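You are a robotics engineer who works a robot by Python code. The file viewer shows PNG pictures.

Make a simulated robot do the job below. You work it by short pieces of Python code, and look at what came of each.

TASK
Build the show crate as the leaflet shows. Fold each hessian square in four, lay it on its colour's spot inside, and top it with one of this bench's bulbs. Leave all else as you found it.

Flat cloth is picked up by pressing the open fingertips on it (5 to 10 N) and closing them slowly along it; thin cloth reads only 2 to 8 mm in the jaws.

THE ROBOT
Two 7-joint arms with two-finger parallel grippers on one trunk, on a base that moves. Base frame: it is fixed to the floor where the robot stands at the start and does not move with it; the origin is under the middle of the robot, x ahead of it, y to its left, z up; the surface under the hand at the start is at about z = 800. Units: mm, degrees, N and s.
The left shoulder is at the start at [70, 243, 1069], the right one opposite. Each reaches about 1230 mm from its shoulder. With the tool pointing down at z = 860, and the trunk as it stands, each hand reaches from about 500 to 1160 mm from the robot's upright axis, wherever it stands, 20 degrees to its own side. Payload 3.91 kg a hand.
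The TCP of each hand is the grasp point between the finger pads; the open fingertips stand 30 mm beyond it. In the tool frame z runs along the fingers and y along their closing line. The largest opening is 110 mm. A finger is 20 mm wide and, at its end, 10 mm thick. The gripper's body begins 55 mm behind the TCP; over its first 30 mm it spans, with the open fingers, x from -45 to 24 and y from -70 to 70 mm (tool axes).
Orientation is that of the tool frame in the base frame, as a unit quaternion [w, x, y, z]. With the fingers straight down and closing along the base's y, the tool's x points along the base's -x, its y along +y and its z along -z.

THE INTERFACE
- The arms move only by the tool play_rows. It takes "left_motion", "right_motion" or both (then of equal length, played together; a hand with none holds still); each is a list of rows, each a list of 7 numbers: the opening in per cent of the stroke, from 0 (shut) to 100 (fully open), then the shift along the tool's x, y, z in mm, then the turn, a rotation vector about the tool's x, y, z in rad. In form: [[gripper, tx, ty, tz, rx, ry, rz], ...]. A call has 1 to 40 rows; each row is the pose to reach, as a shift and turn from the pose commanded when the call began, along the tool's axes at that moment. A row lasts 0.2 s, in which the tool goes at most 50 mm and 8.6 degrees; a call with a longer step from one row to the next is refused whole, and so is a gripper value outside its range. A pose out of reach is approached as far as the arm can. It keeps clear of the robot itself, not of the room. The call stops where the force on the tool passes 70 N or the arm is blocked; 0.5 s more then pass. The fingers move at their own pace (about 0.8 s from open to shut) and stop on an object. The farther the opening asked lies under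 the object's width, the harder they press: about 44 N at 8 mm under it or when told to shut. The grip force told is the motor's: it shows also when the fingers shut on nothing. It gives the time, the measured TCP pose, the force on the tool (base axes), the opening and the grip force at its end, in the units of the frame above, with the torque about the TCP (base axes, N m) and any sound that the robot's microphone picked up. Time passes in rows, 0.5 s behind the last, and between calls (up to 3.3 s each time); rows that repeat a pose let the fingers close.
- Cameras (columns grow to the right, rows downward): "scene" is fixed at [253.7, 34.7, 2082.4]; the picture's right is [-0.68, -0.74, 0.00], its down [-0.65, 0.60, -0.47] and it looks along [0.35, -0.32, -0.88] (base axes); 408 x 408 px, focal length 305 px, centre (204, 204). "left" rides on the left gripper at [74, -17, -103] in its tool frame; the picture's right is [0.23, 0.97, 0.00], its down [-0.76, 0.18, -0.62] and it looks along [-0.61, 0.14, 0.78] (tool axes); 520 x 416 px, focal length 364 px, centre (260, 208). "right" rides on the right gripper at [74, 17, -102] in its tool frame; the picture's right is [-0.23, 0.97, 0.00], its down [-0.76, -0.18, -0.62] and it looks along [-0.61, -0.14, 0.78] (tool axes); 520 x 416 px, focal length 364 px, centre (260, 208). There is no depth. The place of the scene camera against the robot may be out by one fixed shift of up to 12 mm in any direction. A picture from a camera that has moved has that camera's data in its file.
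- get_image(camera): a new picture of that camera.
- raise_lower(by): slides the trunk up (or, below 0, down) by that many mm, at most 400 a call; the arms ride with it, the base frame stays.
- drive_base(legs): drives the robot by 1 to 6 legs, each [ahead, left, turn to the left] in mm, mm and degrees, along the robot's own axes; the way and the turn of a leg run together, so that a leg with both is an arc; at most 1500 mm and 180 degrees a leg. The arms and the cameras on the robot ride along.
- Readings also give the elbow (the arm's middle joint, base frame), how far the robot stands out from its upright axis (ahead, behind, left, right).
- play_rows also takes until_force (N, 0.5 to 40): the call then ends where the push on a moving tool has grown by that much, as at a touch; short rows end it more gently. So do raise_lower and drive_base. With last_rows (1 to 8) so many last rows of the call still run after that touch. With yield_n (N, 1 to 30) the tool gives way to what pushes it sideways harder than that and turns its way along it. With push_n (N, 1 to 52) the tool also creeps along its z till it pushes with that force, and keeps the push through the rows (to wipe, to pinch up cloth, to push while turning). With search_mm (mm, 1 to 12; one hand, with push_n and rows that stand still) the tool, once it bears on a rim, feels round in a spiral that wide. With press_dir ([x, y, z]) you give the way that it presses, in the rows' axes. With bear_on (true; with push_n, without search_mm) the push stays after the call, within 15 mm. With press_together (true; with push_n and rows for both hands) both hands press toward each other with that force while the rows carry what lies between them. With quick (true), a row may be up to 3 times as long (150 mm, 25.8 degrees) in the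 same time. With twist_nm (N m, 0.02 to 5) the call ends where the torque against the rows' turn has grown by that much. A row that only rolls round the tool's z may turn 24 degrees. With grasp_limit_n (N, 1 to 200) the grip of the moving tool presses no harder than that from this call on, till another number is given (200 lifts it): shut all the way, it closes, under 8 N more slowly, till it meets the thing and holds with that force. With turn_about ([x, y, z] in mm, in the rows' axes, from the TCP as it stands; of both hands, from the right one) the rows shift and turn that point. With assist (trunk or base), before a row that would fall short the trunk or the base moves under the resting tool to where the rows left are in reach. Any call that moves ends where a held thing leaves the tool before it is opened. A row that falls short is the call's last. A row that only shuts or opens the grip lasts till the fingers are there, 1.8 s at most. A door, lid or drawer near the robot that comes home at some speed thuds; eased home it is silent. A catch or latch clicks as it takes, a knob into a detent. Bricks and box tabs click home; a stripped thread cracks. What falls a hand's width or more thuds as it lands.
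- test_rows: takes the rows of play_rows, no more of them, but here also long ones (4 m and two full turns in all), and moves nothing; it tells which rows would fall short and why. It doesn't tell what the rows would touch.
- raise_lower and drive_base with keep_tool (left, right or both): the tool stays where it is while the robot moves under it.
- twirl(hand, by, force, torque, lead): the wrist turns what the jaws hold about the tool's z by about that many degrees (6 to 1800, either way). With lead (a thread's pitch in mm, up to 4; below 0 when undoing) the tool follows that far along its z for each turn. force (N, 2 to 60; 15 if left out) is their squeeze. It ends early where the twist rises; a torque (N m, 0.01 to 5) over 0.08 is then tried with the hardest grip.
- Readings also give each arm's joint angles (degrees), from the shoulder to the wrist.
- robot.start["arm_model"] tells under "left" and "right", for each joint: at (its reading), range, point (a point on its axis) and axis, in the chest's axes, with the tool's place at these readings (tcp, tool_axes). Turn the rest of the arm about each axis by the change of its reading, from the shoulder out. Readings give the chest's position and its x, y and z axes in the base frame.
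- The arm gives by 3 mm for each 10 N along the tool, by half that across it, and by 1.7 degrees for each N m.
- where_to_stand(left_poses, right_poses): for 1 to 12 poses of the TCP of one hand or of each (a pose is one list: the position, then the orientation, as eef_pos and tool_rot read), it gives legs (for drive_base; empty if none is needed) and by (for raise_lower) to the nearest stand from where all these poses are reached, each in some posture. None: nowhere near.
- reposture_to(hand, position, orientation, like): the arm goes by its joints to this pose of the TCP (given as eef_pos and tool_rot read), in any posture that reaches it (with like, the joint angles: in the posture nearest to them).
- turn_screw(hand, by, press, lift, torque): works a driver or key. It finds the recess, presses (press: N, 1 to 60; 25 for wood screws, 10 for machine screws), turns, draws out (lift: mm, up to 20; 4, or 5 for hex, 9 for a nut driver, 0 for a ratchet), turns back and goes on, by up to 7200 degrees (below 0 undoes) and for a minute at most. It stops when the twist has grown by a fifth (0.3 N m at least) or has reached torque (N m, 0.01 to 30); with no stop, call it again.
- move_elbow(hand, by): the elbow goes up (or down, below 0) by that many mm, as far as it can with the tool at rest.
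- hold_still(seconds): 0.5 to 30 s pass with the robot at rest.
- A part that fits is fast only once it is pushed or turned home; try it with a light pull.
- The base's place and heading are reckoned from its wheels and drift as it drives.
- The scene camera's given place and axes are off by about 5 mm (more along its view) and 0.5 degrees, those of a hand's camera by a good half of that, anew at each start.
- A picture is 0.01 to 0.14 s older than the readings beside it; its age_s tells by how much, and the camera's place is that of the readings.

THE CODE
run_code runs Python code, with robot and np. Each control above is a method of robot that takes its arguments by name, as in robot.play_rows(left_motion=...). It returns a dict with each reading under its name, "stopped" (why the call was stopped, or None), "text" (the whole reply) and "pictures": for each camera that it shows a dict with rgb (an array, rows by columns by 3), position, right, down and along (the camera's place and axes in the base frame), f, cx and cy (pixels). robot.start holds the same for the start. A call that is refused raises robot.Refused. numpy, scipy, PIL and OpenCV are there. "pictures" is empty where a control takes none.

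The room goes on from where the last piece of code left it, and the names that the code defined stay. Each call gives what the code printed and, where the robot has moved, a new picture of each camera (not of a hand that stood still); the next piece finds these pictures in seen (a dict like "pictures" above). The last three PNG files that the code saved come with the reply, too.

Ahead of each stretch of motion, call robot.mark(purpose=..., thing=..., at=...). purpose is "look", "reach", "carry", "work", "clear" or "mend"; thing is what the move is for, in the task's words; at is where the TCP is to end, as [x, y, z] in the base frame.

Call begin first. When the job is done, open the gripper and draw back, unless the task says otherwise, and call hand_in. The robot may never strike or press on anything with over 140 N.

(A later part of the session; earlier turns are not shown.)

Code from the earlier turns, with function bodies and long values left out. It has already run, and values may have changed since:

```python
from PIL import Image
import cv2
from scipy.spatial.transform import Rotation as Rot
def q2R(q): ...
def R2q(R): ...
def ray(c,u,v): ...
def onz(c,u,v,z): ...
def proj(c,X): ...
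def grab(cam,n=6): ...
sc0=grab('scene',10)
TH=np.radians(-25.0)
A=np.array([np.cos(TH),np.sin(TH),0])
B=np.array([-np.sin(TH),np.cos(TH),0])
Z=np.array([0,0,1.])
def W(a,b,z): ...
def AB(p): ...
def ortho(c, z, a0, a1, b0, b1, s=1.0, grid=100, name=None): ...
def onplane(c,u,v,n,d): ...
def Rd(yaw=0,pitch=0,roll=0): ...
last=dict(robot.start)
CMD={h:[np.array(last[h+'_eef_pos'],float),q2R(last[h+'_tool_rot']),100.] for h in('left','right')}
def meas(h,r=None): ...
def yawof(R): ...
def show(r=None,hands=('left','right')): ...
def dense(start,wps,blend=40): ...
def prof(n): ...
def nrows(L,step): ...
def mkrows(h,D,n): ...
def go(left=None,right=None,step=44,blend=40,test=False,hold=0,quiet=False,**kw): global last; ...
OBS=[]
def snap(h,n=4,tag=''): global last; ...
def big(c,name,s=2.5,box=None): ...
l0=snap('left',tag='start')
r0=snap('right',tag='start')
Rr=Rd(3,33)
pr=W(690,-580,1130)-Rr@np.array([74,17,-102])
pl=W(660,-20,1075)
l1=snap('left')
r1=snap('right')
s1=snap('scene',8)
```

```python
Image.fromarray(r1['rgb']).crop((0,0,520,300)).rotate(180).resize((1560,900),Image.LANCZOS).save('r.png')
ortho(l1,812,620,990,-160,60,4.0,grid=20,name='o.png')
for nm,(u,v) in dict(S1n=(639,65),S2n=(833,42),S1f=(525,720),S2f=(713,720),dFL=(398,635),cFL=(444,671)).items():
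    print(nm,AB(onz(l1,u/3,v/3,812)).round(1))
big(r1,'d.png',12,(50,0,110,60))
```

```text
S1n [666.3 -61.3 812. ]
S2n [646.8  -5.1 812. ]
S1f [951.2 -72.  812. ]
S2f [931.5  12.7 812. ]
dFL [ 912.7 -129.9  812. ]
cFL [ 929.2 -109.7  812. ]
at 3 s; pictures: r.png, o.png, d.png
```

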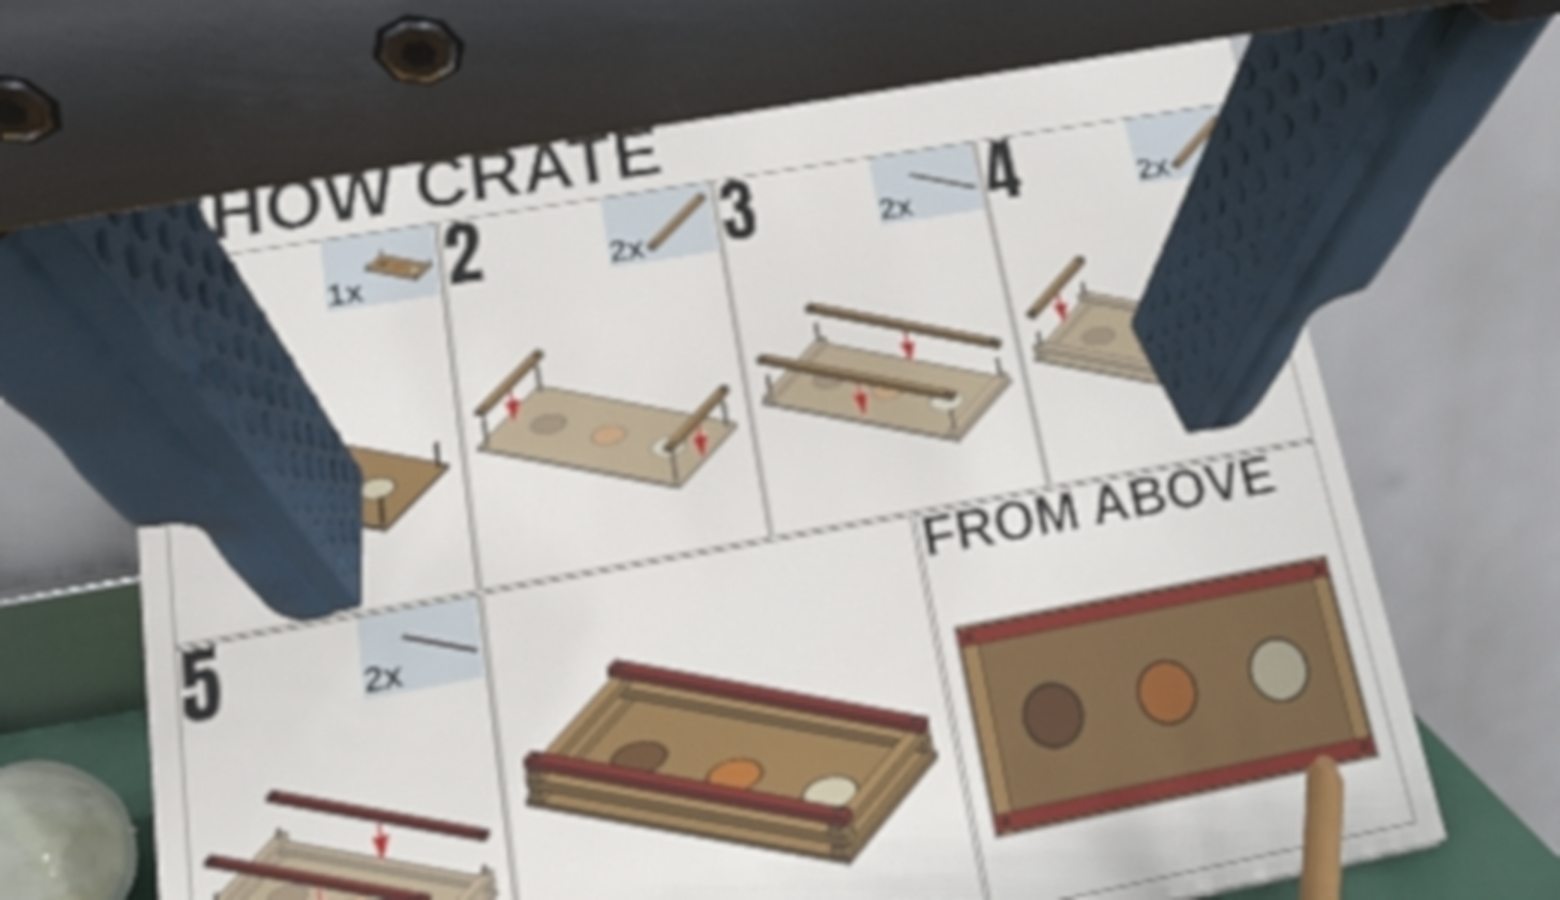

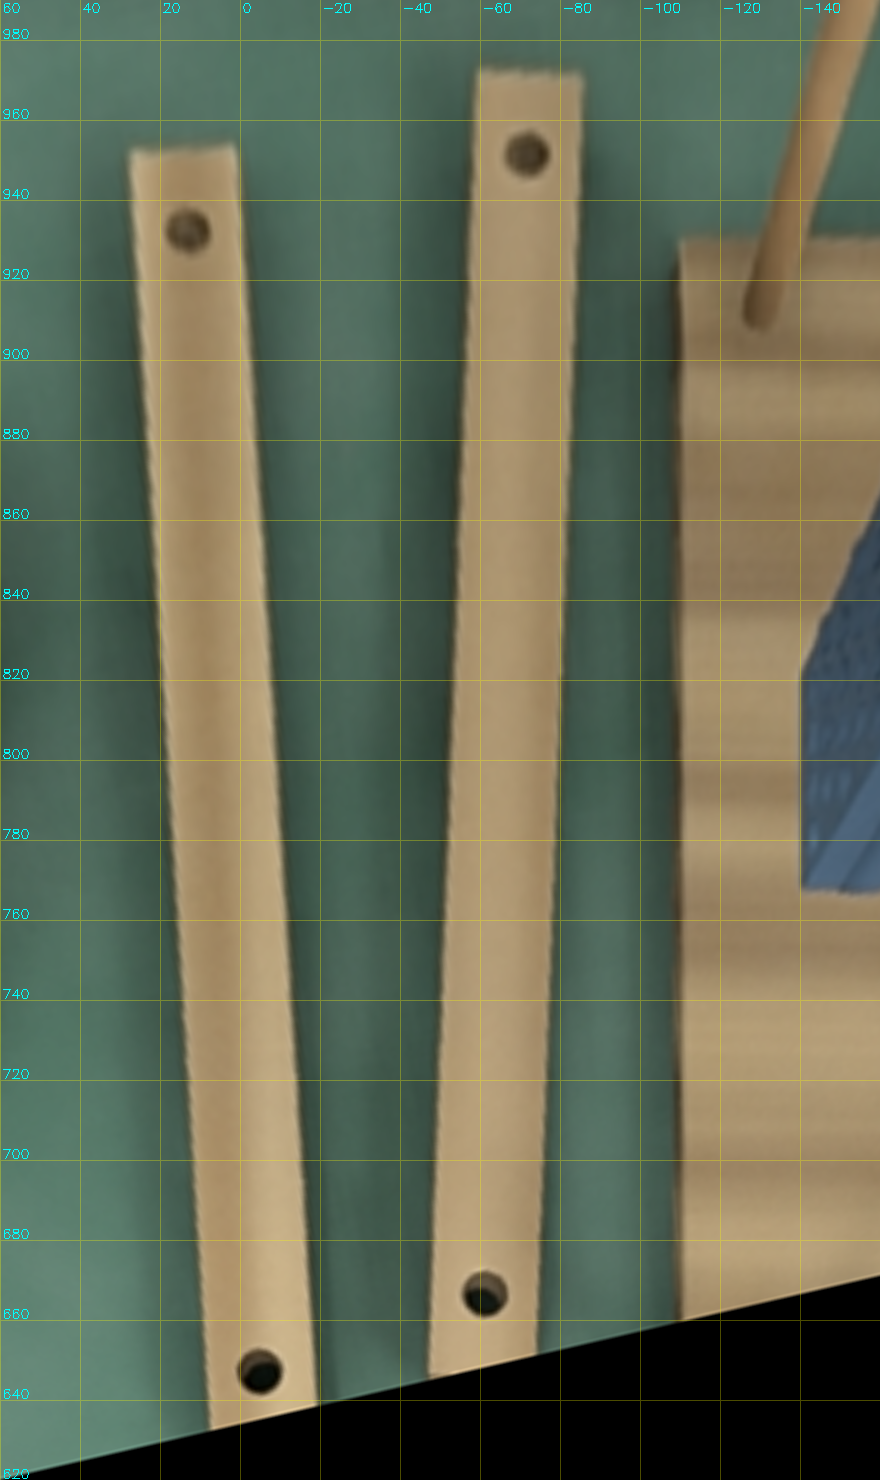

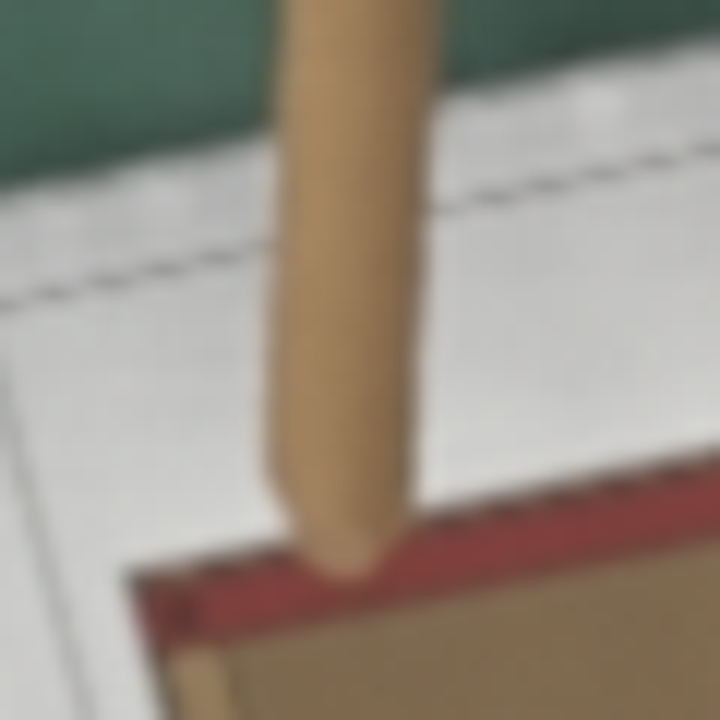

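```python
def camtool(c):
    R=c['tR'];return R.T@(np.array(c['position'])-c['tp']), R.T@np.stack([c['right'],c['down'],c['along']],1)
CT={'left':camtool(l1),'right':camtool(r1)}
print(CT, camtool(l0),camtool(r0))
def predcam(h,p,R):
    t,M=CT[h]; Mw=R@M
    return dict(position=p+R@t,right=Mw[:,0],down=Mw[:,1],along=Mw[:,2],f=364.5,cx=260.,cy=208.)
MASK={}
m=np.zeros((416,520),np.uint8)
cv2.fillPoly(m,[np.array([(0,238),(520,319),(520,416),(0,416)]),np.array([(0,180),(50,133),(72,133),(100,100),(126,105),(126,150),(66,248),(0,240)]),np.array([(398,165),(415,167),(440,206),(457,213),(520,312),(420,306),(378,200)])],1)
MASK['left']=m; MASK['right']=m[:,::-1]
def vis(h,p,R,pts):
    c=predcam(h,p,R);out={}
    for k,X in pts.items():
        u,v=proj(c,W(*X)); ok=5<u<515 and 5<v<411 and not MASK[h][max(0,int(v)-4):int(v)+5,max(0,int(u)-4):int(u)+5].any()
        if ok: out[k]=(int(u),int(v))
    return out
PT=dict(NRb=(632,-730,812),NRt=(632,-730,893),FRb=(912,-730,812),FRt=(912,-730,893),NLb=(632,-130,812),NLt=(632,-130,893),FLb=(912,-130,812),FLt=(912,-130,893),
 wh=(772,-620,812),og=(772,-430,812),br=(772,-240,812),S4n=(464,-780,818),S4f=(744,-780,818),L1r=(574,-722,818),L2r=(522,-650,818),R1r=(468,-665,818))
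for (a,b,z,yw,pt) in [(620,-700,1080,0,10),(600,-700,1080,0,12),(590,-710,1085,0,12),(470,-780,1075,0,0),(460,-770,1085,0,0),(470,-760,1080,0,0)]:
    print((a,b,z,yw,pt),vis('right',W(a,b,z),Rd(yw,pt),PT))
go(right=[(W(600,-700,1080),Rd(0,12)),(W(470,-780,1075),Rd(0)),(W(604,-780,835),Rd(0))],test=True)
```

```text
{'left': (array([  73.96165779,  -16.77497924, -103.2485024 ]), array([[ 2.27031282e-01, -7.61317432e-01, -6.07223447e-01],
       [ 9.73846323e-01,  1.77922216e-01,  1.41154701e-01],
       [ 6.20523855e-04, -6.23365079e-01,  7.81954587e-01]])), 'right': (array([  73.23703229,   17.75298161, -102.23462596]), array([[-2.27772844e-01, -7.62129497e-01, -6.06051250e-01],
       [ 9.73673082e-01, -1.77769066e-01, -1.42427733e-01],
       [ 8.78402648e-04, -6.22537452e-01,  7.82548646e-01]]))} (array([  73.6       ,  -16.59316661, -103.43339317]), array([[ 0.2275    , -0.7623    , -0.606     ],
       [ 0.97379925,  0.17894444,  0.14053432],
       [ 0.0013476 , -0.62204336,  0.78298263]])) (array([  73.06990806,   17.44596991, -102.25403009]), array([[-2.27749093e-01, -7.61500751e-01, -6.06881975e-01],
       [ 9.73746451e-01, -1.77824601e-01, -1.42212482e-01],
       [ 3.46450907e-04, -6.23324601e-01,  7.81987518e-01]]))
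(620, -700, 1080, 0, 10) {'NRt': (212, 27), 'FRb': (277, 199), 'FRt': (282, 245), 'wh': (350, 99), 'S4f': (205, 112)}
(600, -700, 1080, 0, 12) {'NRt': (218, 44), 'FRb': (278, 199), 'FRt': (283, 244), 'wh': (350, 104), 'S4f': (208, 117)}
(590, -710, 1085, 0, 12) {'NRb': (234, 7), 'NRt': (234, 50), 'FRb': (286, 199), 'FRt': (291, 244), 'wh': (358, 107), 'S4f': (219, 120)}
(470, -780, 1075, 0, 0) {'NRb': (333, 161), 'NRt': (346, 204), 'wh': (425, 232), 'S4n': (258, 17), 'S4f': (305, 240), 'L1r': (336, 116), 'L2r': (407, 49)}
(460, -770, 1085, 0, 0) {'NRb': (324, 165), 'NRt': (335, 207), 'wh': (415, 234), 'S4n': (250, 29), 'S4f': (299, 241), 'L1r': (326, 123), 'L2r': (393, 59)}
(470, -760, 1080, 0, 0) {'NRb': (315, 162), 'NRt': (325, 205), 'wh': (409, 232), 'S4n': (236, 22), 'S4f': (291, 240), 'L1r': (316, 118), 'L2r': (384, 53)}
17 rows: every row is in reach
at 3 s; pictures: scene
```

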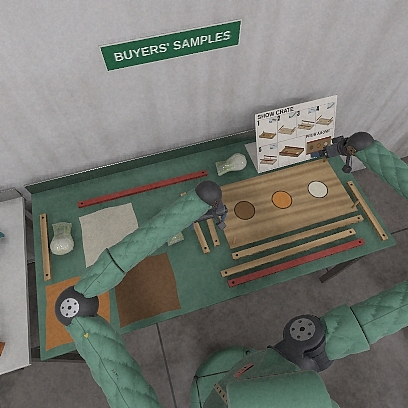

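```python
def mark(purpose,thing,p): robot.mark(purpose=purpose,thing=thing,at=[float(x) for x in p])
mark('reach','short slat',W(604,-780,835))
go(right=[(W(585,-715,1085),Rd(0,12))])
r2=snap('right'); big(r2,'r.png',3)
```

```text
right ab [ 582.7 -714.9 1086.1] yaw 0.15 zax [ 0.208  0.001 -0.978] F [ 0.4 -0.5 -0.2] T [0.05 0.05 0.01] gap 110.0 gf 0.0 J [56.7, 139.7, -62.9, 108.1, 115.0, -73.6, -1.7] elb [  36. -664. 1298.]
t 5.5 stopped None base [-3.3, 0.2, -0.2] trunk [-514.0, 426.0] []
at 6 s; pictures: scene, right, r.png
```

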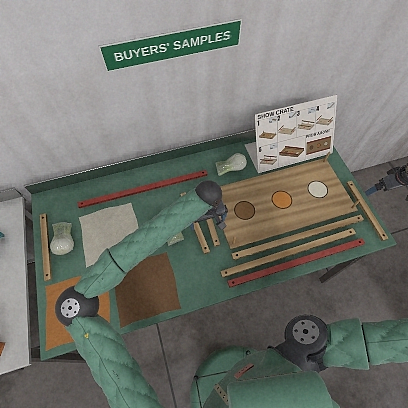

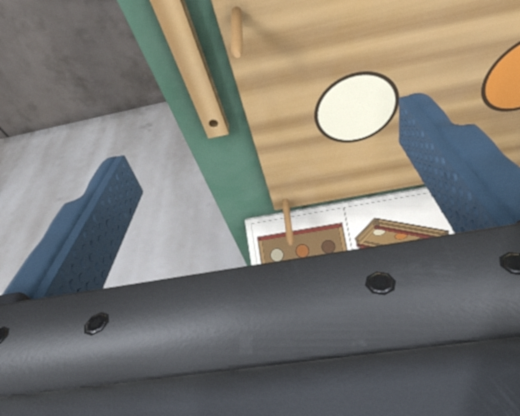

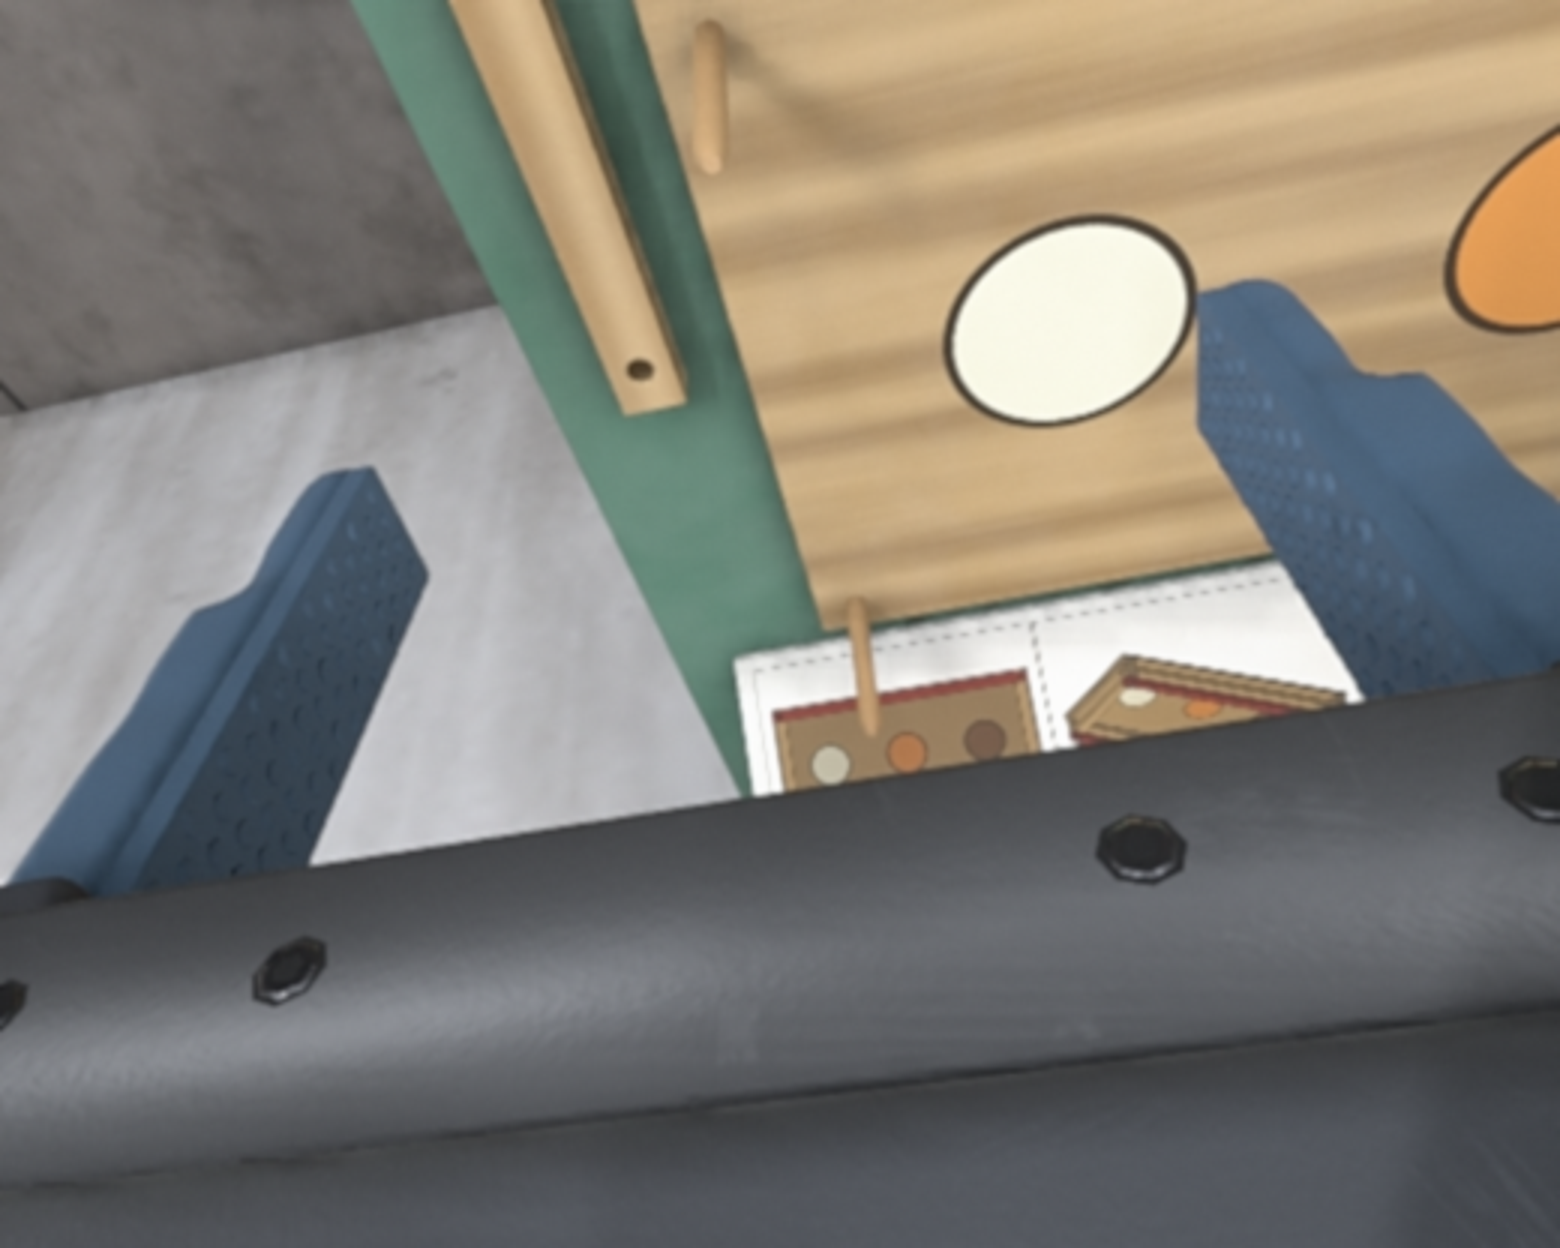

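```python
go(right=[(W(478,-772,1068),Rd(0,0))])
r3=snap('right'); big(r3,'r.png',3); s2=snap('scene',8)
```

```text
right ab [ 475.3 -771.4 1069.8] yaw -0.07 zax [ 0.004  0.001 -1.   ] F [ 0.2 -0.2  0. ] T [0.03 0.03 0.  ] gap 110.0 gf 0.0 J [67.5, 142.8, -68.4, 106.9, 109.0, -91.3, -7.2] elb [ -23. -670. 1238.]
t 7.1 stopped None base [-3.3, 0.2, -0.2] trunk [-514.0, 426.0] []
at 7 s; pictures: scene, right, r.png
```

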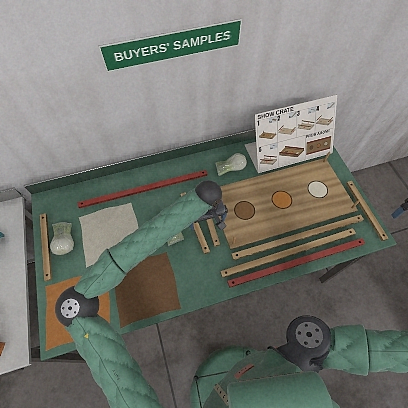

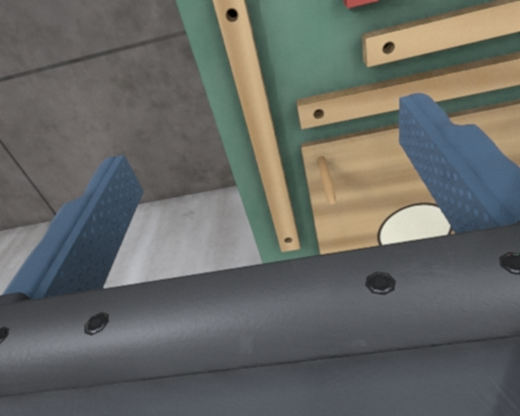

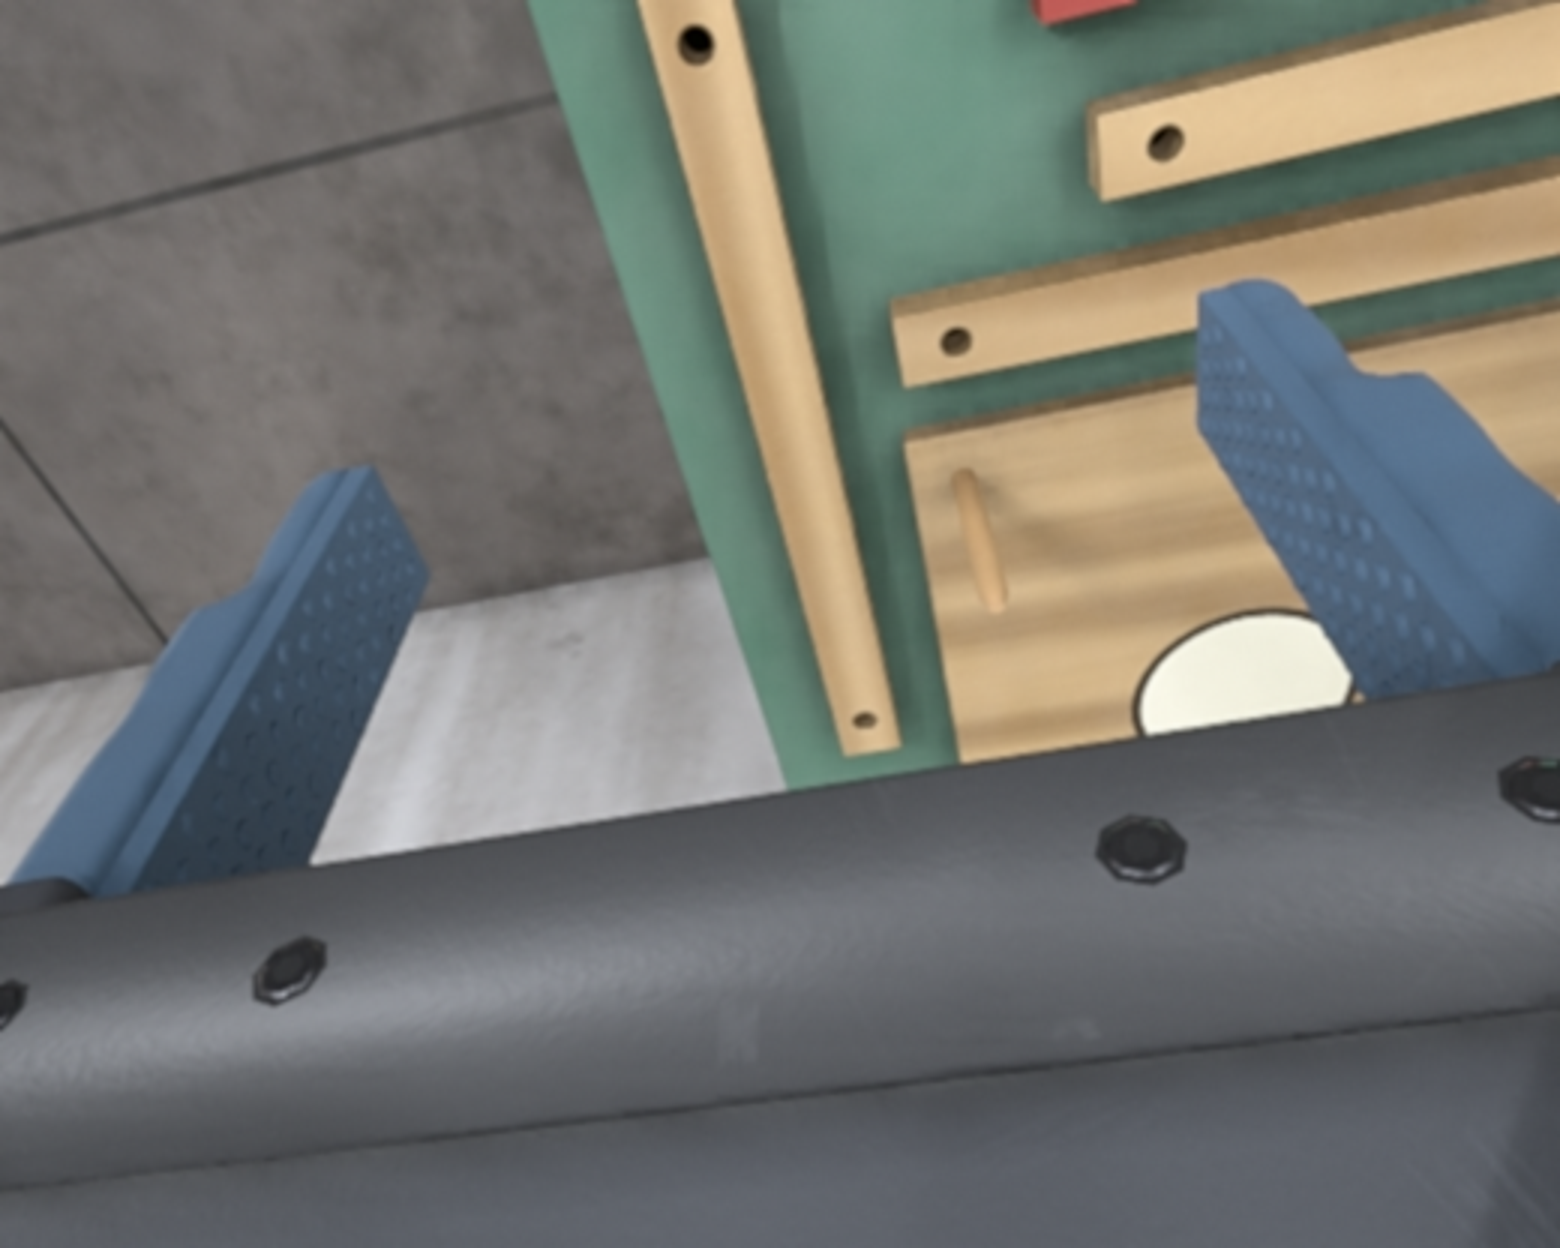

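```python
def toolcam(h):
    return predcam(h,np.zeros(3),np.eye(3))
FC={'right':[((10,-55,30),(372,467)),((-10,-55,30),(428,576)),((10,55,30),(1199,293)),((-10,55,30),(1198,428))],
    'left':[((10,-55,30),(374,318)),((-10,-55,30),(375,450)),((10,55,30),(1195,497)),((-10,55,30),(1138,602))]}
for h in FC:
    for X,uv in FC[h]: print(h,X,(proj(toolcam(h),X)*3).round(),uv,onz(toolcam(h),uv[0]/3,uv[1]/3,30).round(1))
def crops(lst,name,half=20,s=10,cols=4):
    tiles=[]
    for it in lst:
        c,(u,v)=it[:2]; u=int(round(u));v=int(round(v))
        im=Image.fromarray(c['rgb']).crop((u-half,v-half,u+half,v+half)).resize((2*half*s,2*half*s),Image.BICUBIC)
        t=np.array(im).astype(np.float32); lo,hi=np.percentile(t[t>0],[1,99]); t=np.ascontiguousarray(((t-lo)/(hi-lo)*255).clip(0,255).astype(np.uint8))
        for k in range(-half,half):
            if (u+k)%5==0: cv2.line(t,((k+half)*s,0),((k+half)*s,8),(255,255,0),1); cv2.putText(t,str(u+k),((k+half)*s-10,20),0,0.35,(0,255,255),1)
            if (v+k)%5==0: cv2.line(t,(0,(k+half)*s),(8,(k+half)*s),(255,255,0),1); cv2.putText(t,str(v+k),(10,(k+half)*s+4),0,0.35,(0,255,255),1)
        if len(it)>2:
            for (x,y) in it[2]: cv2.circle(t,(int(round((x-u+half)*s)),int(round((y-v+half)*s))),1,(0,0,255),-1)
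        tiles.append(t)
    while len(tiles)%cols: tiles.append(np.zeros_like(tiles[0]))
    Image.fromarray(np.vstack([np.hstack(tiles[i:i+cols]) for i in range(0,len(tiles),cols)])).save(name)
crops([(r2,(236,20)),(r2,(236,50)),(r2,(285,207)),(r2,(290,238)),(r3,(318,160)),(r3,(331,195)),(r1,(79,35)),(l1,(135,215)),(l1,(117,245))],'d.png')
```

```text
right (10, -55, 30) [375. 472.] (372, 467) [ 10.8 -55.1  30. ]
right (-10, -55, 30) [435. 584.] (428, 576) [ -8.3 -55.4  30. ]
right (10, 55, 30) [1187.  298.] (1199, 293) [10.3 56.5 30. ]
right (-10, 55, 30) [1187.  436.] (1198, 428) [-9.  56.4 30. ]
left (10, -55, 30) [370. 297.] (374, 318) [  7.3 -54.4  30. ]
left (-10, -55, 30) [370. 435.] (375, 450) [-12.3 -54.3  30. ]
left (10, 55, 30) [1176.  470.] (1195, 497) [ 6.5 59.6 30. ]
left (-10, 55, 30) [1117.  582.] (1138, 602) [-12.8  59.8  30. ]
at 7 s; pictures: d.png
```

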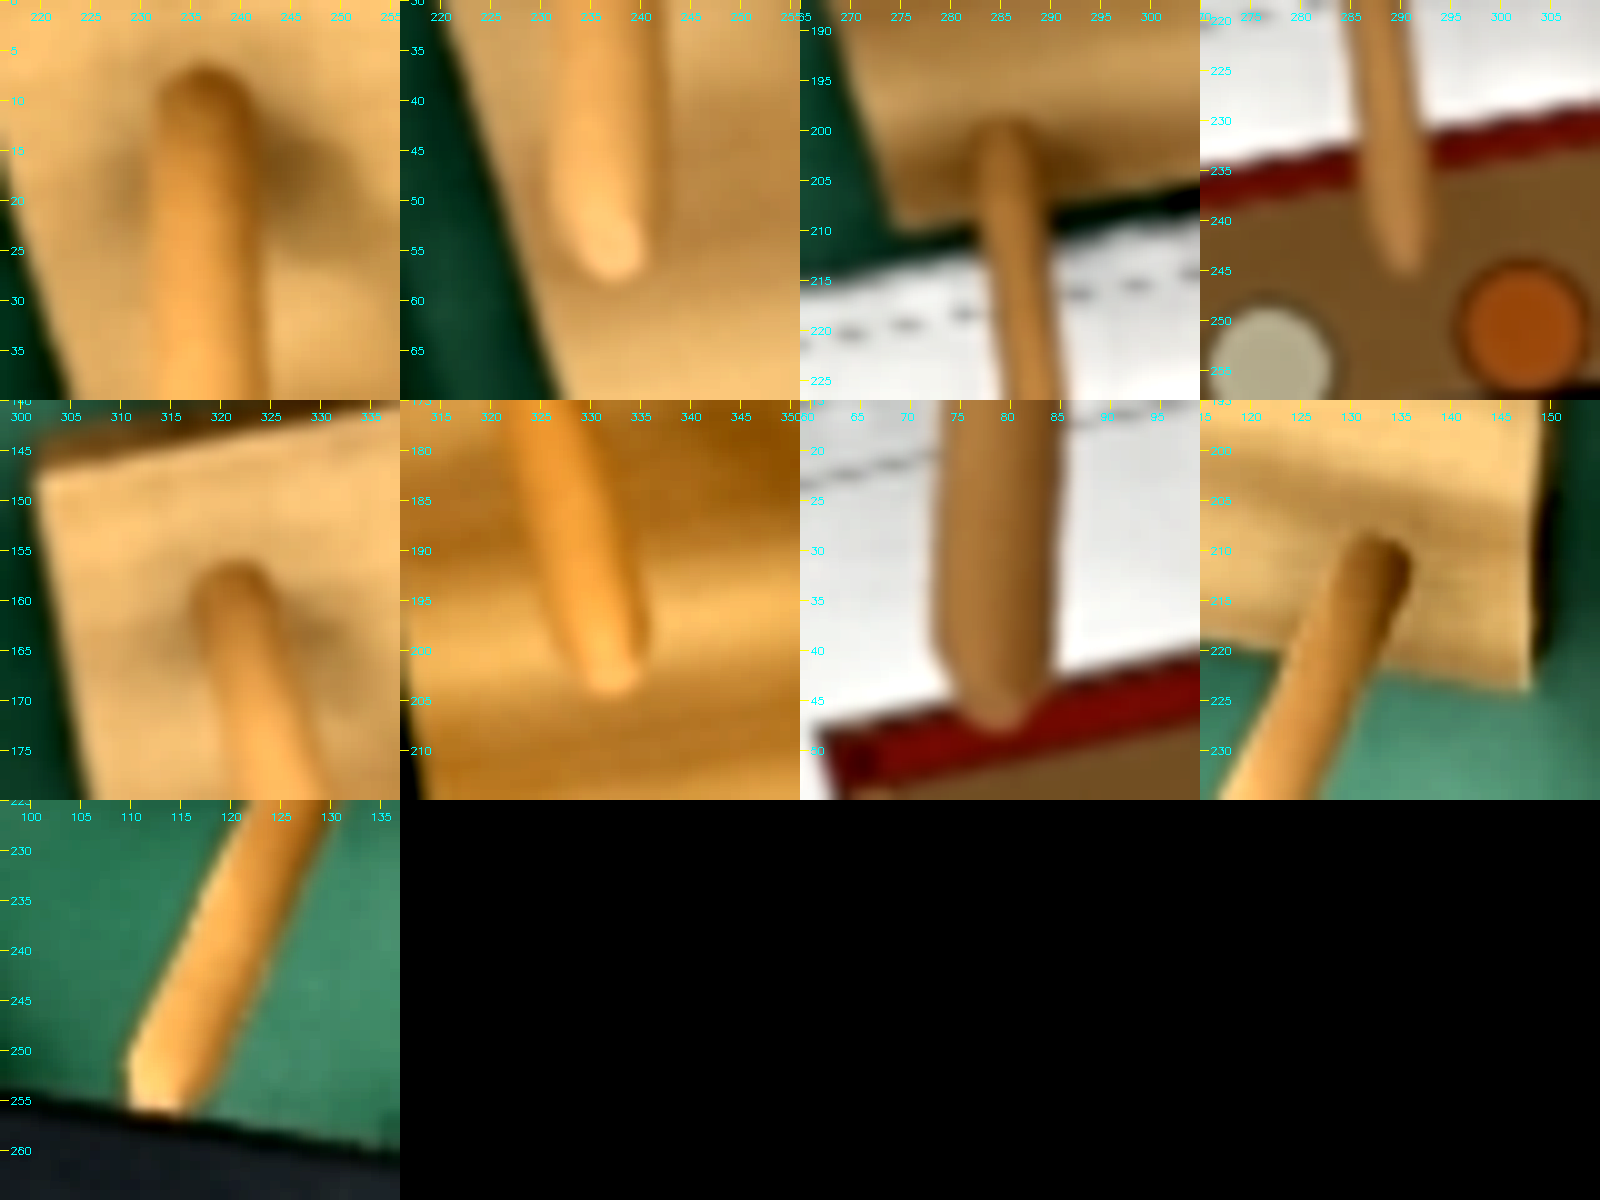

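```python
from scipy.optimize import least_squares
from scipy.ndimage import map_coordinates, gaussian_filter
PAR={};PRI={}
def par(k,v,s): 
    v=np.atleast_1d(np.array(v,float)); PAR[k]=v.copy(); PRI[k]=(v.copy(),np.ones_like(v)*s)
for h in('left','right'): par('c'+h,np.zeros(6),[3,3,3,.3,.3,.3])
par('cscene',np.zeros(6),[10,10,10,.5,.5,.5])
par('base',[772,-428,0],[20,20,2]); par('zb',812,5); par('zs',818,5); par('zt',892,10); par('z0',800,5)
par('hs',[140,300],[3,3]); par('bh',[160,320],5); par('sp',[0,190],[3,5]); par('sr',[50,46],3); par('hr',5.5,1); par('sw',13,1);par('so',20,2)
par('fin',[9.7,55,30],[.7,.7,.7])
SL={'S1':(808,-66,-2.1,0),'S2':(789,4,3.6,0),'S3':(873,665,0,0),'S4':(604,-780,0,0),'L1':(574,-424,90,1),'L2':(520,-353,89.3,1),'R1':(468,-366,90,1),'R2':(1030,186,89.6,1)}
for k,v in SL.items(): par(k,v[:3],[20,20,3])
def cam(c,p=None):
    p=p or PAR; e=p['c'+c['hand']]; M=np.stack([c['right'],c['down'],c['along']],1).astype(float)
    U,_,Vt=np.linalg.svd(M); M=U@Vt
    pos=np.array(c['position'],float)+M@e[:3]; M=M@Rot.from_rotvec(np.radians(e[3:])).as_matrix()
    k='v%d'%c['id'] if 'id' in c else None
    if k in p: pos=pos+p[k][:3]; M=Rot.from_rotvec(np.radians(p[k][3:])).as_matrix()@M
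    return dict(c,position=pos,right=M[:,0],down=M[:,1],along=M[:,2])
def loc(q,x,y,z):
    t=np.radians(q[2]);x,y,z=np.broadcast_arrays(np.asarray(x,float),np.asarray(y,float),np.asarray(z,float))
    a=q[0]+x*np.cos(t)-y*np.sin(t); b=q[1]+x*np.sin(t)+y*np.cos(t)
    return a[...,None]*A+b[...,None]*B+z[...,None]*Z
def dowel(n,top): 
    sa=1 if n[0]=='F' else -1; sb=1 if n[1]=='L' else -1
    return lambda p: loc(p['base'],sa*p['hs'][0],sb*p['hs'][1],p['zt'][0] if top else p['zb'][0])
def corner(n):
    sa=1 if n[0]=='F' else -1; sb=1 if n[1]=='L' else -1
    return lambda p: loc(p['base'],sa*p['bh'][0],sb*p['bh'][1],p['zb'][0])
def holec(s,e): return lambda p: loc(p[s],e*p['hs'][SL[s][3]],0,p['zs'][0])
def hole(s,e): return lambda p,t: loc(p[s],e*p['hs'][SL[s][3]]+p['hr'][0]*np.cos(t),p['hr'][0]*np.sin(t),p['zs'][0])
def spot(i,j): return lambda p,t: loc(p['base'],p['sp'][0]+p['sr'][j]*np.cos(t),i*p['sp'][1]+p['sr'][j]*np.sin(t),p['zb'][0])
def sedge(s,side): return lambda p,t: loc(p[s],-side*t,side*p['sw'][0],p['zs'][0])
def send(s,e): return lambda p,t: loc(p[s],e*(p['hs'][SL[s][3]]+p['so'][0]),e*t,p['zs'][0])
def bedge(n):
    return {'L':lambda p,t:loc(p['base'],-t,p['bh'][1],p['zb'][0]),'R':lambda p,t:loc(p['base'],t,-p['bh'][1],p['zb'][0]),
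            'F':lambda p,t:loc(p['base'],p['bh'][0],t,p['zb'][0]),'N':lambda p,t:loc(p['base'],-p['bh'][0],-t,p['zb'][0])}[n]
PO=[];EO=[]
def useview(c):
    k='v%d'%c['id']
    if c['hand']!='scene' and k not in PAR: par(k,np.zeros(6),[.4,.4,.4,.04,.04,.04])
def addp(c,fn,uv,s=.5,name=''): useview(c); PO.append((c,fn,np.array(uv,float),s,name))
def adde(c,fn,t,pol,name='',s=1.0): useview(c); EO.append(dict(c=c,fn=fn,t=np.array(t,float),pol=pol,name=name,s=s))
def gray(c):
    if 'g' not in c: c['g']=gaussian_filter(c['rgb'][...,0].astype(float),0.5)
    return c['g']
def findedge(e,w,mask=True):
    c=e['c'];cc=cam(c);X=e['fn'](PAR,e['t']);X2=e['fn'](PAR,e['t']+1e-3)
    uv=proj(cc,X); tg=proj(cc,X2)-uv; tg/=np.linalg.norm(tg,axis=1)[:,None]
    n=np.stack([tg[:,1],-tg[:,0]],1)
    out=proj(cc,X+np.cross(X2-X,Z)/np.linalg.norm(X2-X,axis=1)[:,None]*0.1)-uv
    n*=np.sign((n*out).sum(1))[:,None]   # outward
    H,Wd=c['rgb'].shape[:2]; ok=(uv[:,0]>w+2)&(uv[:,0]<Wd-w-2)&(uv[:,1]>w+2)&(uv[:,1]<H-w-2)
    if mask and c['hand']!='scene':
        M=cv2.dilate(np.ascontiguousarray(c.get('mask',MASK[c['hand']])),np.ones((17,17),np.uint8)); ii=np.clip(uv.astype(int),0,[Wd-1,H-1]); ok&=M[ii[:,1],ii[:,0]]==0
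    s=np.arange(-w-.5,w+.51,.1); Pp=uv[:,None]+n[:,None]*s[None,:,None]
    pr=map_coordinates(gray(c),[Pp[...,1]-.5,Pp[...,0]-.5],order=3,mode='nearest')
    g=(pr[:,10:]-pr[:,:-10])*e['pol']; sg=s[5:-5]; i=g.argmax(1); ok&=(i>0)&(i<len(sg)-1)&(g.max(1)>5)
    e['uv']=(uv+n*sg[i][:,None])[ok]; e['n']=n[ok]; e['tt']=e['t'][ok]
def toolcamc(h,p=None):
    return cam(dict(toolcam(h),hand=h),p)
def resid(p,rep=False):
    r=[]; cams={}
    def gc(c):
        if c['id'] not in cams: cams[c['id']]=cam(c,p)
        return cams[c['id']]
    for c,fn,uv,s,name in PO:
        d=proj(gc(c),fn(p))-uv; r.append(d/s)
        if rep: print('P',c['id'],name,d.round(2))
    for e in EO:
        if len(e['tt'])<3: continue
        d=((proj(gc(e['c']),e['fn'](p,e['tt']))-e['uv'])*e['n']).sum(1); r.append(d/(e['s']*0.15*np.sqrt(len(d))))
        if rep: print('E',e['c']['id'],e['name'],len(d),'mean %.2f sd %.2f'%(d.mean(),d.std()))
    for h in FC:
        tc=toolcamc(h,p)
        for X,uv in FC[h]:
            d=proj(tc,np.sign(X)*p['fin'])-np.array(uv)/3; r.append(d/0.7)
            if rep: print('F',h,d.round(2))
    for fn in EXTRA: r.append(np.atleast_1d(fn(p)))
    for k in PAR: r.append((p[k]-PRI[k][0])/PRI[k][1])
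    return np.concatenate(r)
EXTRA=[]
def solve(free=None):
    keys=list(free or PAR); x0=np.concatenate([PAR[k] for k in keys]); idx=np.cumsum([0]+[len(PAR[k]) for k in keys])
    un=lambda x:dict(PAR,**{k:x[idx[i]:idx[i+1]] for i,k in enumerate(keys)})
    def f(x): return resid(un(x0+x))
    o=least_squares(f,np.zeros_like(x0),loss='soft_l1',f_scale=2,diff_step=None,max_nfev=15)
    sd=np.sqrt(np.diag(np.linalg.inv(o.jac.T@o.jac)))
    PAR.update({k:v.copy() for k,v in un(x0+o.x).items()}); global SD; SD={k:sd[idx[i]:idx[i+1]] for i,k in enumerate(keys)}
    return o.cost
addp(r2,dowel('NR',0),(236.4,11.5),.6,'NRb');addp(r2,dowel('NR',1),(237.2,55.0),.5,'NRt');addp(r2,dowel('FR',0),(285.2,201),.6,'FRb');addp(r2,dowel('FR',1),(290.6,244.3),.5,'FRt')
addp(r3,dowel('NR',0),(321.3,159.6),.6,'NRb');addp(r3,dowel('NR',1),(332.2,202.3),.5,'NRt');addp(r1,dowel('FR',1),(78.7,46.3),.7,'FRt')
addp(l1,dowel('FL',0),(132.7,211.3),.6,'FLb');addp(l1,dowel('FL',1),(112.2,255.2),1,'FLt')
addp(l1,corner('FL'),(148.1,224.1),.5,'cFL');addp(r3,corner('NR'),(301.5,147.8),.5,'cNR');addp(r2,corner('FR'),(274.5,210.3),.7,'cFR')
for c,s,e,uv in [(l1,'S1',-1,(639,65)),(l1,'S2',-1,(833,42)),(l1,'S1',1,(525,720)),(l1,'S2',1,(713,720)),(r2,'S4',1,(640,369)),(r3,'S4',1,(865,720)),(r3,'S4',-1,(696,44)),(r3,'L1',-1,(956,341)),(r3,'L2',-1,(1165,143))]:
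    addp(c,holec(s,e),np.array(uv)/3,1.0,s+str(e))
# scene holes and spots (from the top view)
for c in (s1,s2):
    if 'id' not in c: print('no id')
for s,e,(a,b) in [('S1',-1,(670,-62)),('S2',-1,(653,-6)),('S3',-1,(740,671)),('S3',1,(1021,670)),('S4',1,(751,-791)),('S4',-1,(470,-792)),('L1',1,(581,-128)),('L1',-1,(579,-730)),('L2',1,(522,-56)),('L2',-1,(528,-658)),('R1',1,(473,-71)),('R1',-1,(473,-672)),('R2',1,(1042,488)),('R2',-1,(1038,-115))]:
    addp(s1,holec(s,e),proj(s1,W(a,b,800)),.4,s+str(e))
def spotc(i): return lambda p: loc(p['base'],p['sp'][0],i*p['sp'][1],p['zb'][0])
for i,(a,b) in zip((1,0,-1),[(777,-239),(777,-430),(777,-622)]): addp(s1,spotc(i),proj(s1,W(a,b,800)),.4,'spot%d'%i)
print(solve()); resid(PAR,True)
def pp(keys=None):
    for k in keys or PAR: print(k,PAR[k].round(2),SD.get(k,np.zeros(1)).round(2))
pp()
```

```text
8.989277818646947
P 5 NRb [0.03 0.25]
P 5 NRt [-0.03 -0.19]
P 5 FRb [ 0.11 -0.54]
P 5 FRt [0.13 0.27]
P 6 NRb [-0.04 -0.39]
P 6 NRt [0.   0.01]
P 3 FRt [-0.15 -0.23]
P 2 FLb [ 0.03 -0.48]
P 2 FLt [0.51 0.58]
P 2 cFL [-0.26  0.37]
P 6 cNR [-0.17  0.39]
P 5 cFR [0.24 0.22]
P 2 S1-1 [-0.03 -0.1 ]
P 2 S2-1 [0.02 0.29]
P 2 S11 [ 0.08 -0.4 ]
P 2 S21 [ 0.02 -0.11]
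P 5 S41 [0.25 0.23]
P 6 S41 [ 0.06 -0.05]
P 6 S4-1 [0.1  0.01]
P 6 L1-1 [-0.12 -0.03]
P 6 L2-1 [ 0.11 -0.15]
P 4 S1-1 [-0.11 -0.23]
P 4 S2-1 [0.12 0.17]
P 4 S3-1 [0.04 0.13]
P 4 S31 [-0.04 -0.16]
P 4 S41 [ 0.16 -0.06]
P 4 S4-1 [0.1  0.09]
P 4 L11 [-0.01  0.  ]
P 4 L1-1 [-0.09  0.02]
P 4 L21 [ 0.09 -0.04]
P 4 L2-1 [-0.03 -0.11]
P 4 R11 [-0.08  0.03]
P 4 R1-1 [ 0.07 -0.04]
P 4 R21 [-0.03  0.  ]
P 4 R2-1 [ 0.02 -0.01]
P 4 spot1 [-0.07  0.1 ]
P 4 spot0 [0.   0.04]
P 4 spot-1 [-0.16  0.04]
F right [-0.21  0.1 ]
F right [0.34 0.06]
F right [0.01 0.12]
F right [-0.16 -0.23]
F left [0.22 0.27]
F left [-0.24 -0.08]
F left [ 0.29 -0.37]
F left [-0.29 -0.  ]
cleft [-1.1  -2.93  0.56 -0.06 -0.22 -0.28] [0.74 0.76 1.24 0.21 0.24 0.14]
cright [-0.99  0.83  0.22 -0.08  0.26 -0.2 ] [0.65 0.66 1.21 0.18 0.21 0.12]
cscene [  1.14  -0.42 -11.25   0.05   0.14  -0.07] [5.03 7.06 4.26 0.29 0.2  0.13]
base [ 7.7153e+02 -4.3386e+02  1.3000e-01] [1.67 0.96 0.13]
zb [810.36] [2.23]
zs [815.49] [1.99]
zt [891.04] [1.77]
z0 [800.] [5.]
hs [140.5  300.28] [0.44 0.78]
bh [159.92 320.38] [0.76 0.97]
sp [  0.69 191.78] [1.5  1.47]
sr [50. 46.] [3. 3.]
hr [5.5] [1.]
sw [13.] [1.]
so [20.] [2.]
fin [ 9.58 55.88 29.68] [0.14 0.49 0.69]
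S1 [804.73 -69.53  -2.07] [1.81 1.43 0.35]
S2 [ 7.8545e+02 -6.0000e-02  3.6500e+00] [1.76 1.42 0.35]
S3 [ 8.7199e+02  6.6430e+02 -1.6000e-01] [3.71 4.03 0.5 ]
S4 [ 6.0420e+02 -7.9338e+02  5.0000e-02] [1.44 1.14 0.26]
L1 [ 573.76 -430.6    89.86] [1.66 1.19 0.23]
L2 [ 519.15 -359.25   90.65] [1.6  1.19 0.22]
R1 [ 467.07 -373.46   90.03] [1.87 1.71 0.26]
R2 [1031.32  182.75   89.72] [3.28 2.73 0.35]
v5 [ 0.1   0.13  0.03  0.01 -0.01  0.01] [0.35 0.35 0.38 0.04 0.04 0.04]
v6 [-0.02 -0.08  0.01 -0.01  0.   -0.  ] [0.37 0.36 0.38 0.04 0.04 0.04]
v3 [-0.11  0.01 -0.07  0.    0.01 -0.  ] [0.39 0.39 0.39 0.04 0.04 0.04]
v2 [ 0.05 -0.04  0.04 -0.   -0.   -0.  ] [0.4  0.4  0.4  0.04 0.04 0.04]
at 7 s; pictures: none, as the robot has not moved
```

```python
T=np.linspace(0,2*np.pi,72,endpoint=False); T2=T[::2]
for c,ii in [(r0,(0,1)),(r2,(-1,0)),(r3,(-1,)),(l1,(1,))]:
    for i in ii:
        adde(c,spot(i,0),T,+1,'spo%d'%i); adde(c,spot(i,1),T,-1,'spi%d'%i)
for c,s,e in [(l1,'S1',-1),(l1,'S2',-1),(l1,'S1',1),(l1,'S2',1),(r2,'S4',1),(r3,'S4',1),(r3,'S4',-1),(r3,'L1',-1),(r3,'L2',-1)]:
    adde(c,hole(s,e),T2,+1,'h'+s+str(e))
def addline(c,fn,t0,t1,pol,name,nseg=3,s=1.0):
    for x in np.array_split(np.linspace(t0,t1,nseg*20),nseg): adde(c,fn,x,pol,name,s)
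for c,s in [(l1,'S1'),(l1,'S2'),(r3,'S4'),(r2,'S4')]:
    for side in(1,-1): addline(c,sedge(s,side),-150,150,-1,'e'+s+str(side),s=1.5)
addline(l1,bedge('L'),-150,150,-1,'bL',s=1.5);addline(r2,bedge('R'),-150,150,-1,'bR',s=1.5);addline(r3,bedge('R'),-150,150,-1,'bR',s=1.5)
addline(r0,bedge('F'),-100,310,-1,'bF',s=1.5)
def draw(c,name,s=3,extra=()):
    im=np.ascontiguousarray(np.array(Image.fromarray(c['rgb']).resize((c['rgb'].shape[1]*s,c['rgb'].shape[0]*s),Image.BICUBIC)))
    for e in EO:
        if e['c'] is c:
            for u,v in proj(cam(c),e['fn'](PAR,e['t'])): 
                if abs(u)<1e4 and abs(v)<1e4: cv2.circle(im,(int(u*s),int(v*s)),1,(255,0,0),-1)
            for u,v in e.get('uv',[]): cv2.circle(im,(int(u*s),int(v*s)),1,(0,0,255),-1)
    for X in extra:
        u,v=proj(cam(c),X); cv2.circle(im,(int(u*s),int(v*s)),3,(255,0,255),1)
    Image.fromarray(im).save(name)
draw(r0,'a.png');draw(r2,'b.png');draw(l1,'c.png')
```

```text
at 7 s; pictures: a.png, b.png, c.png
```

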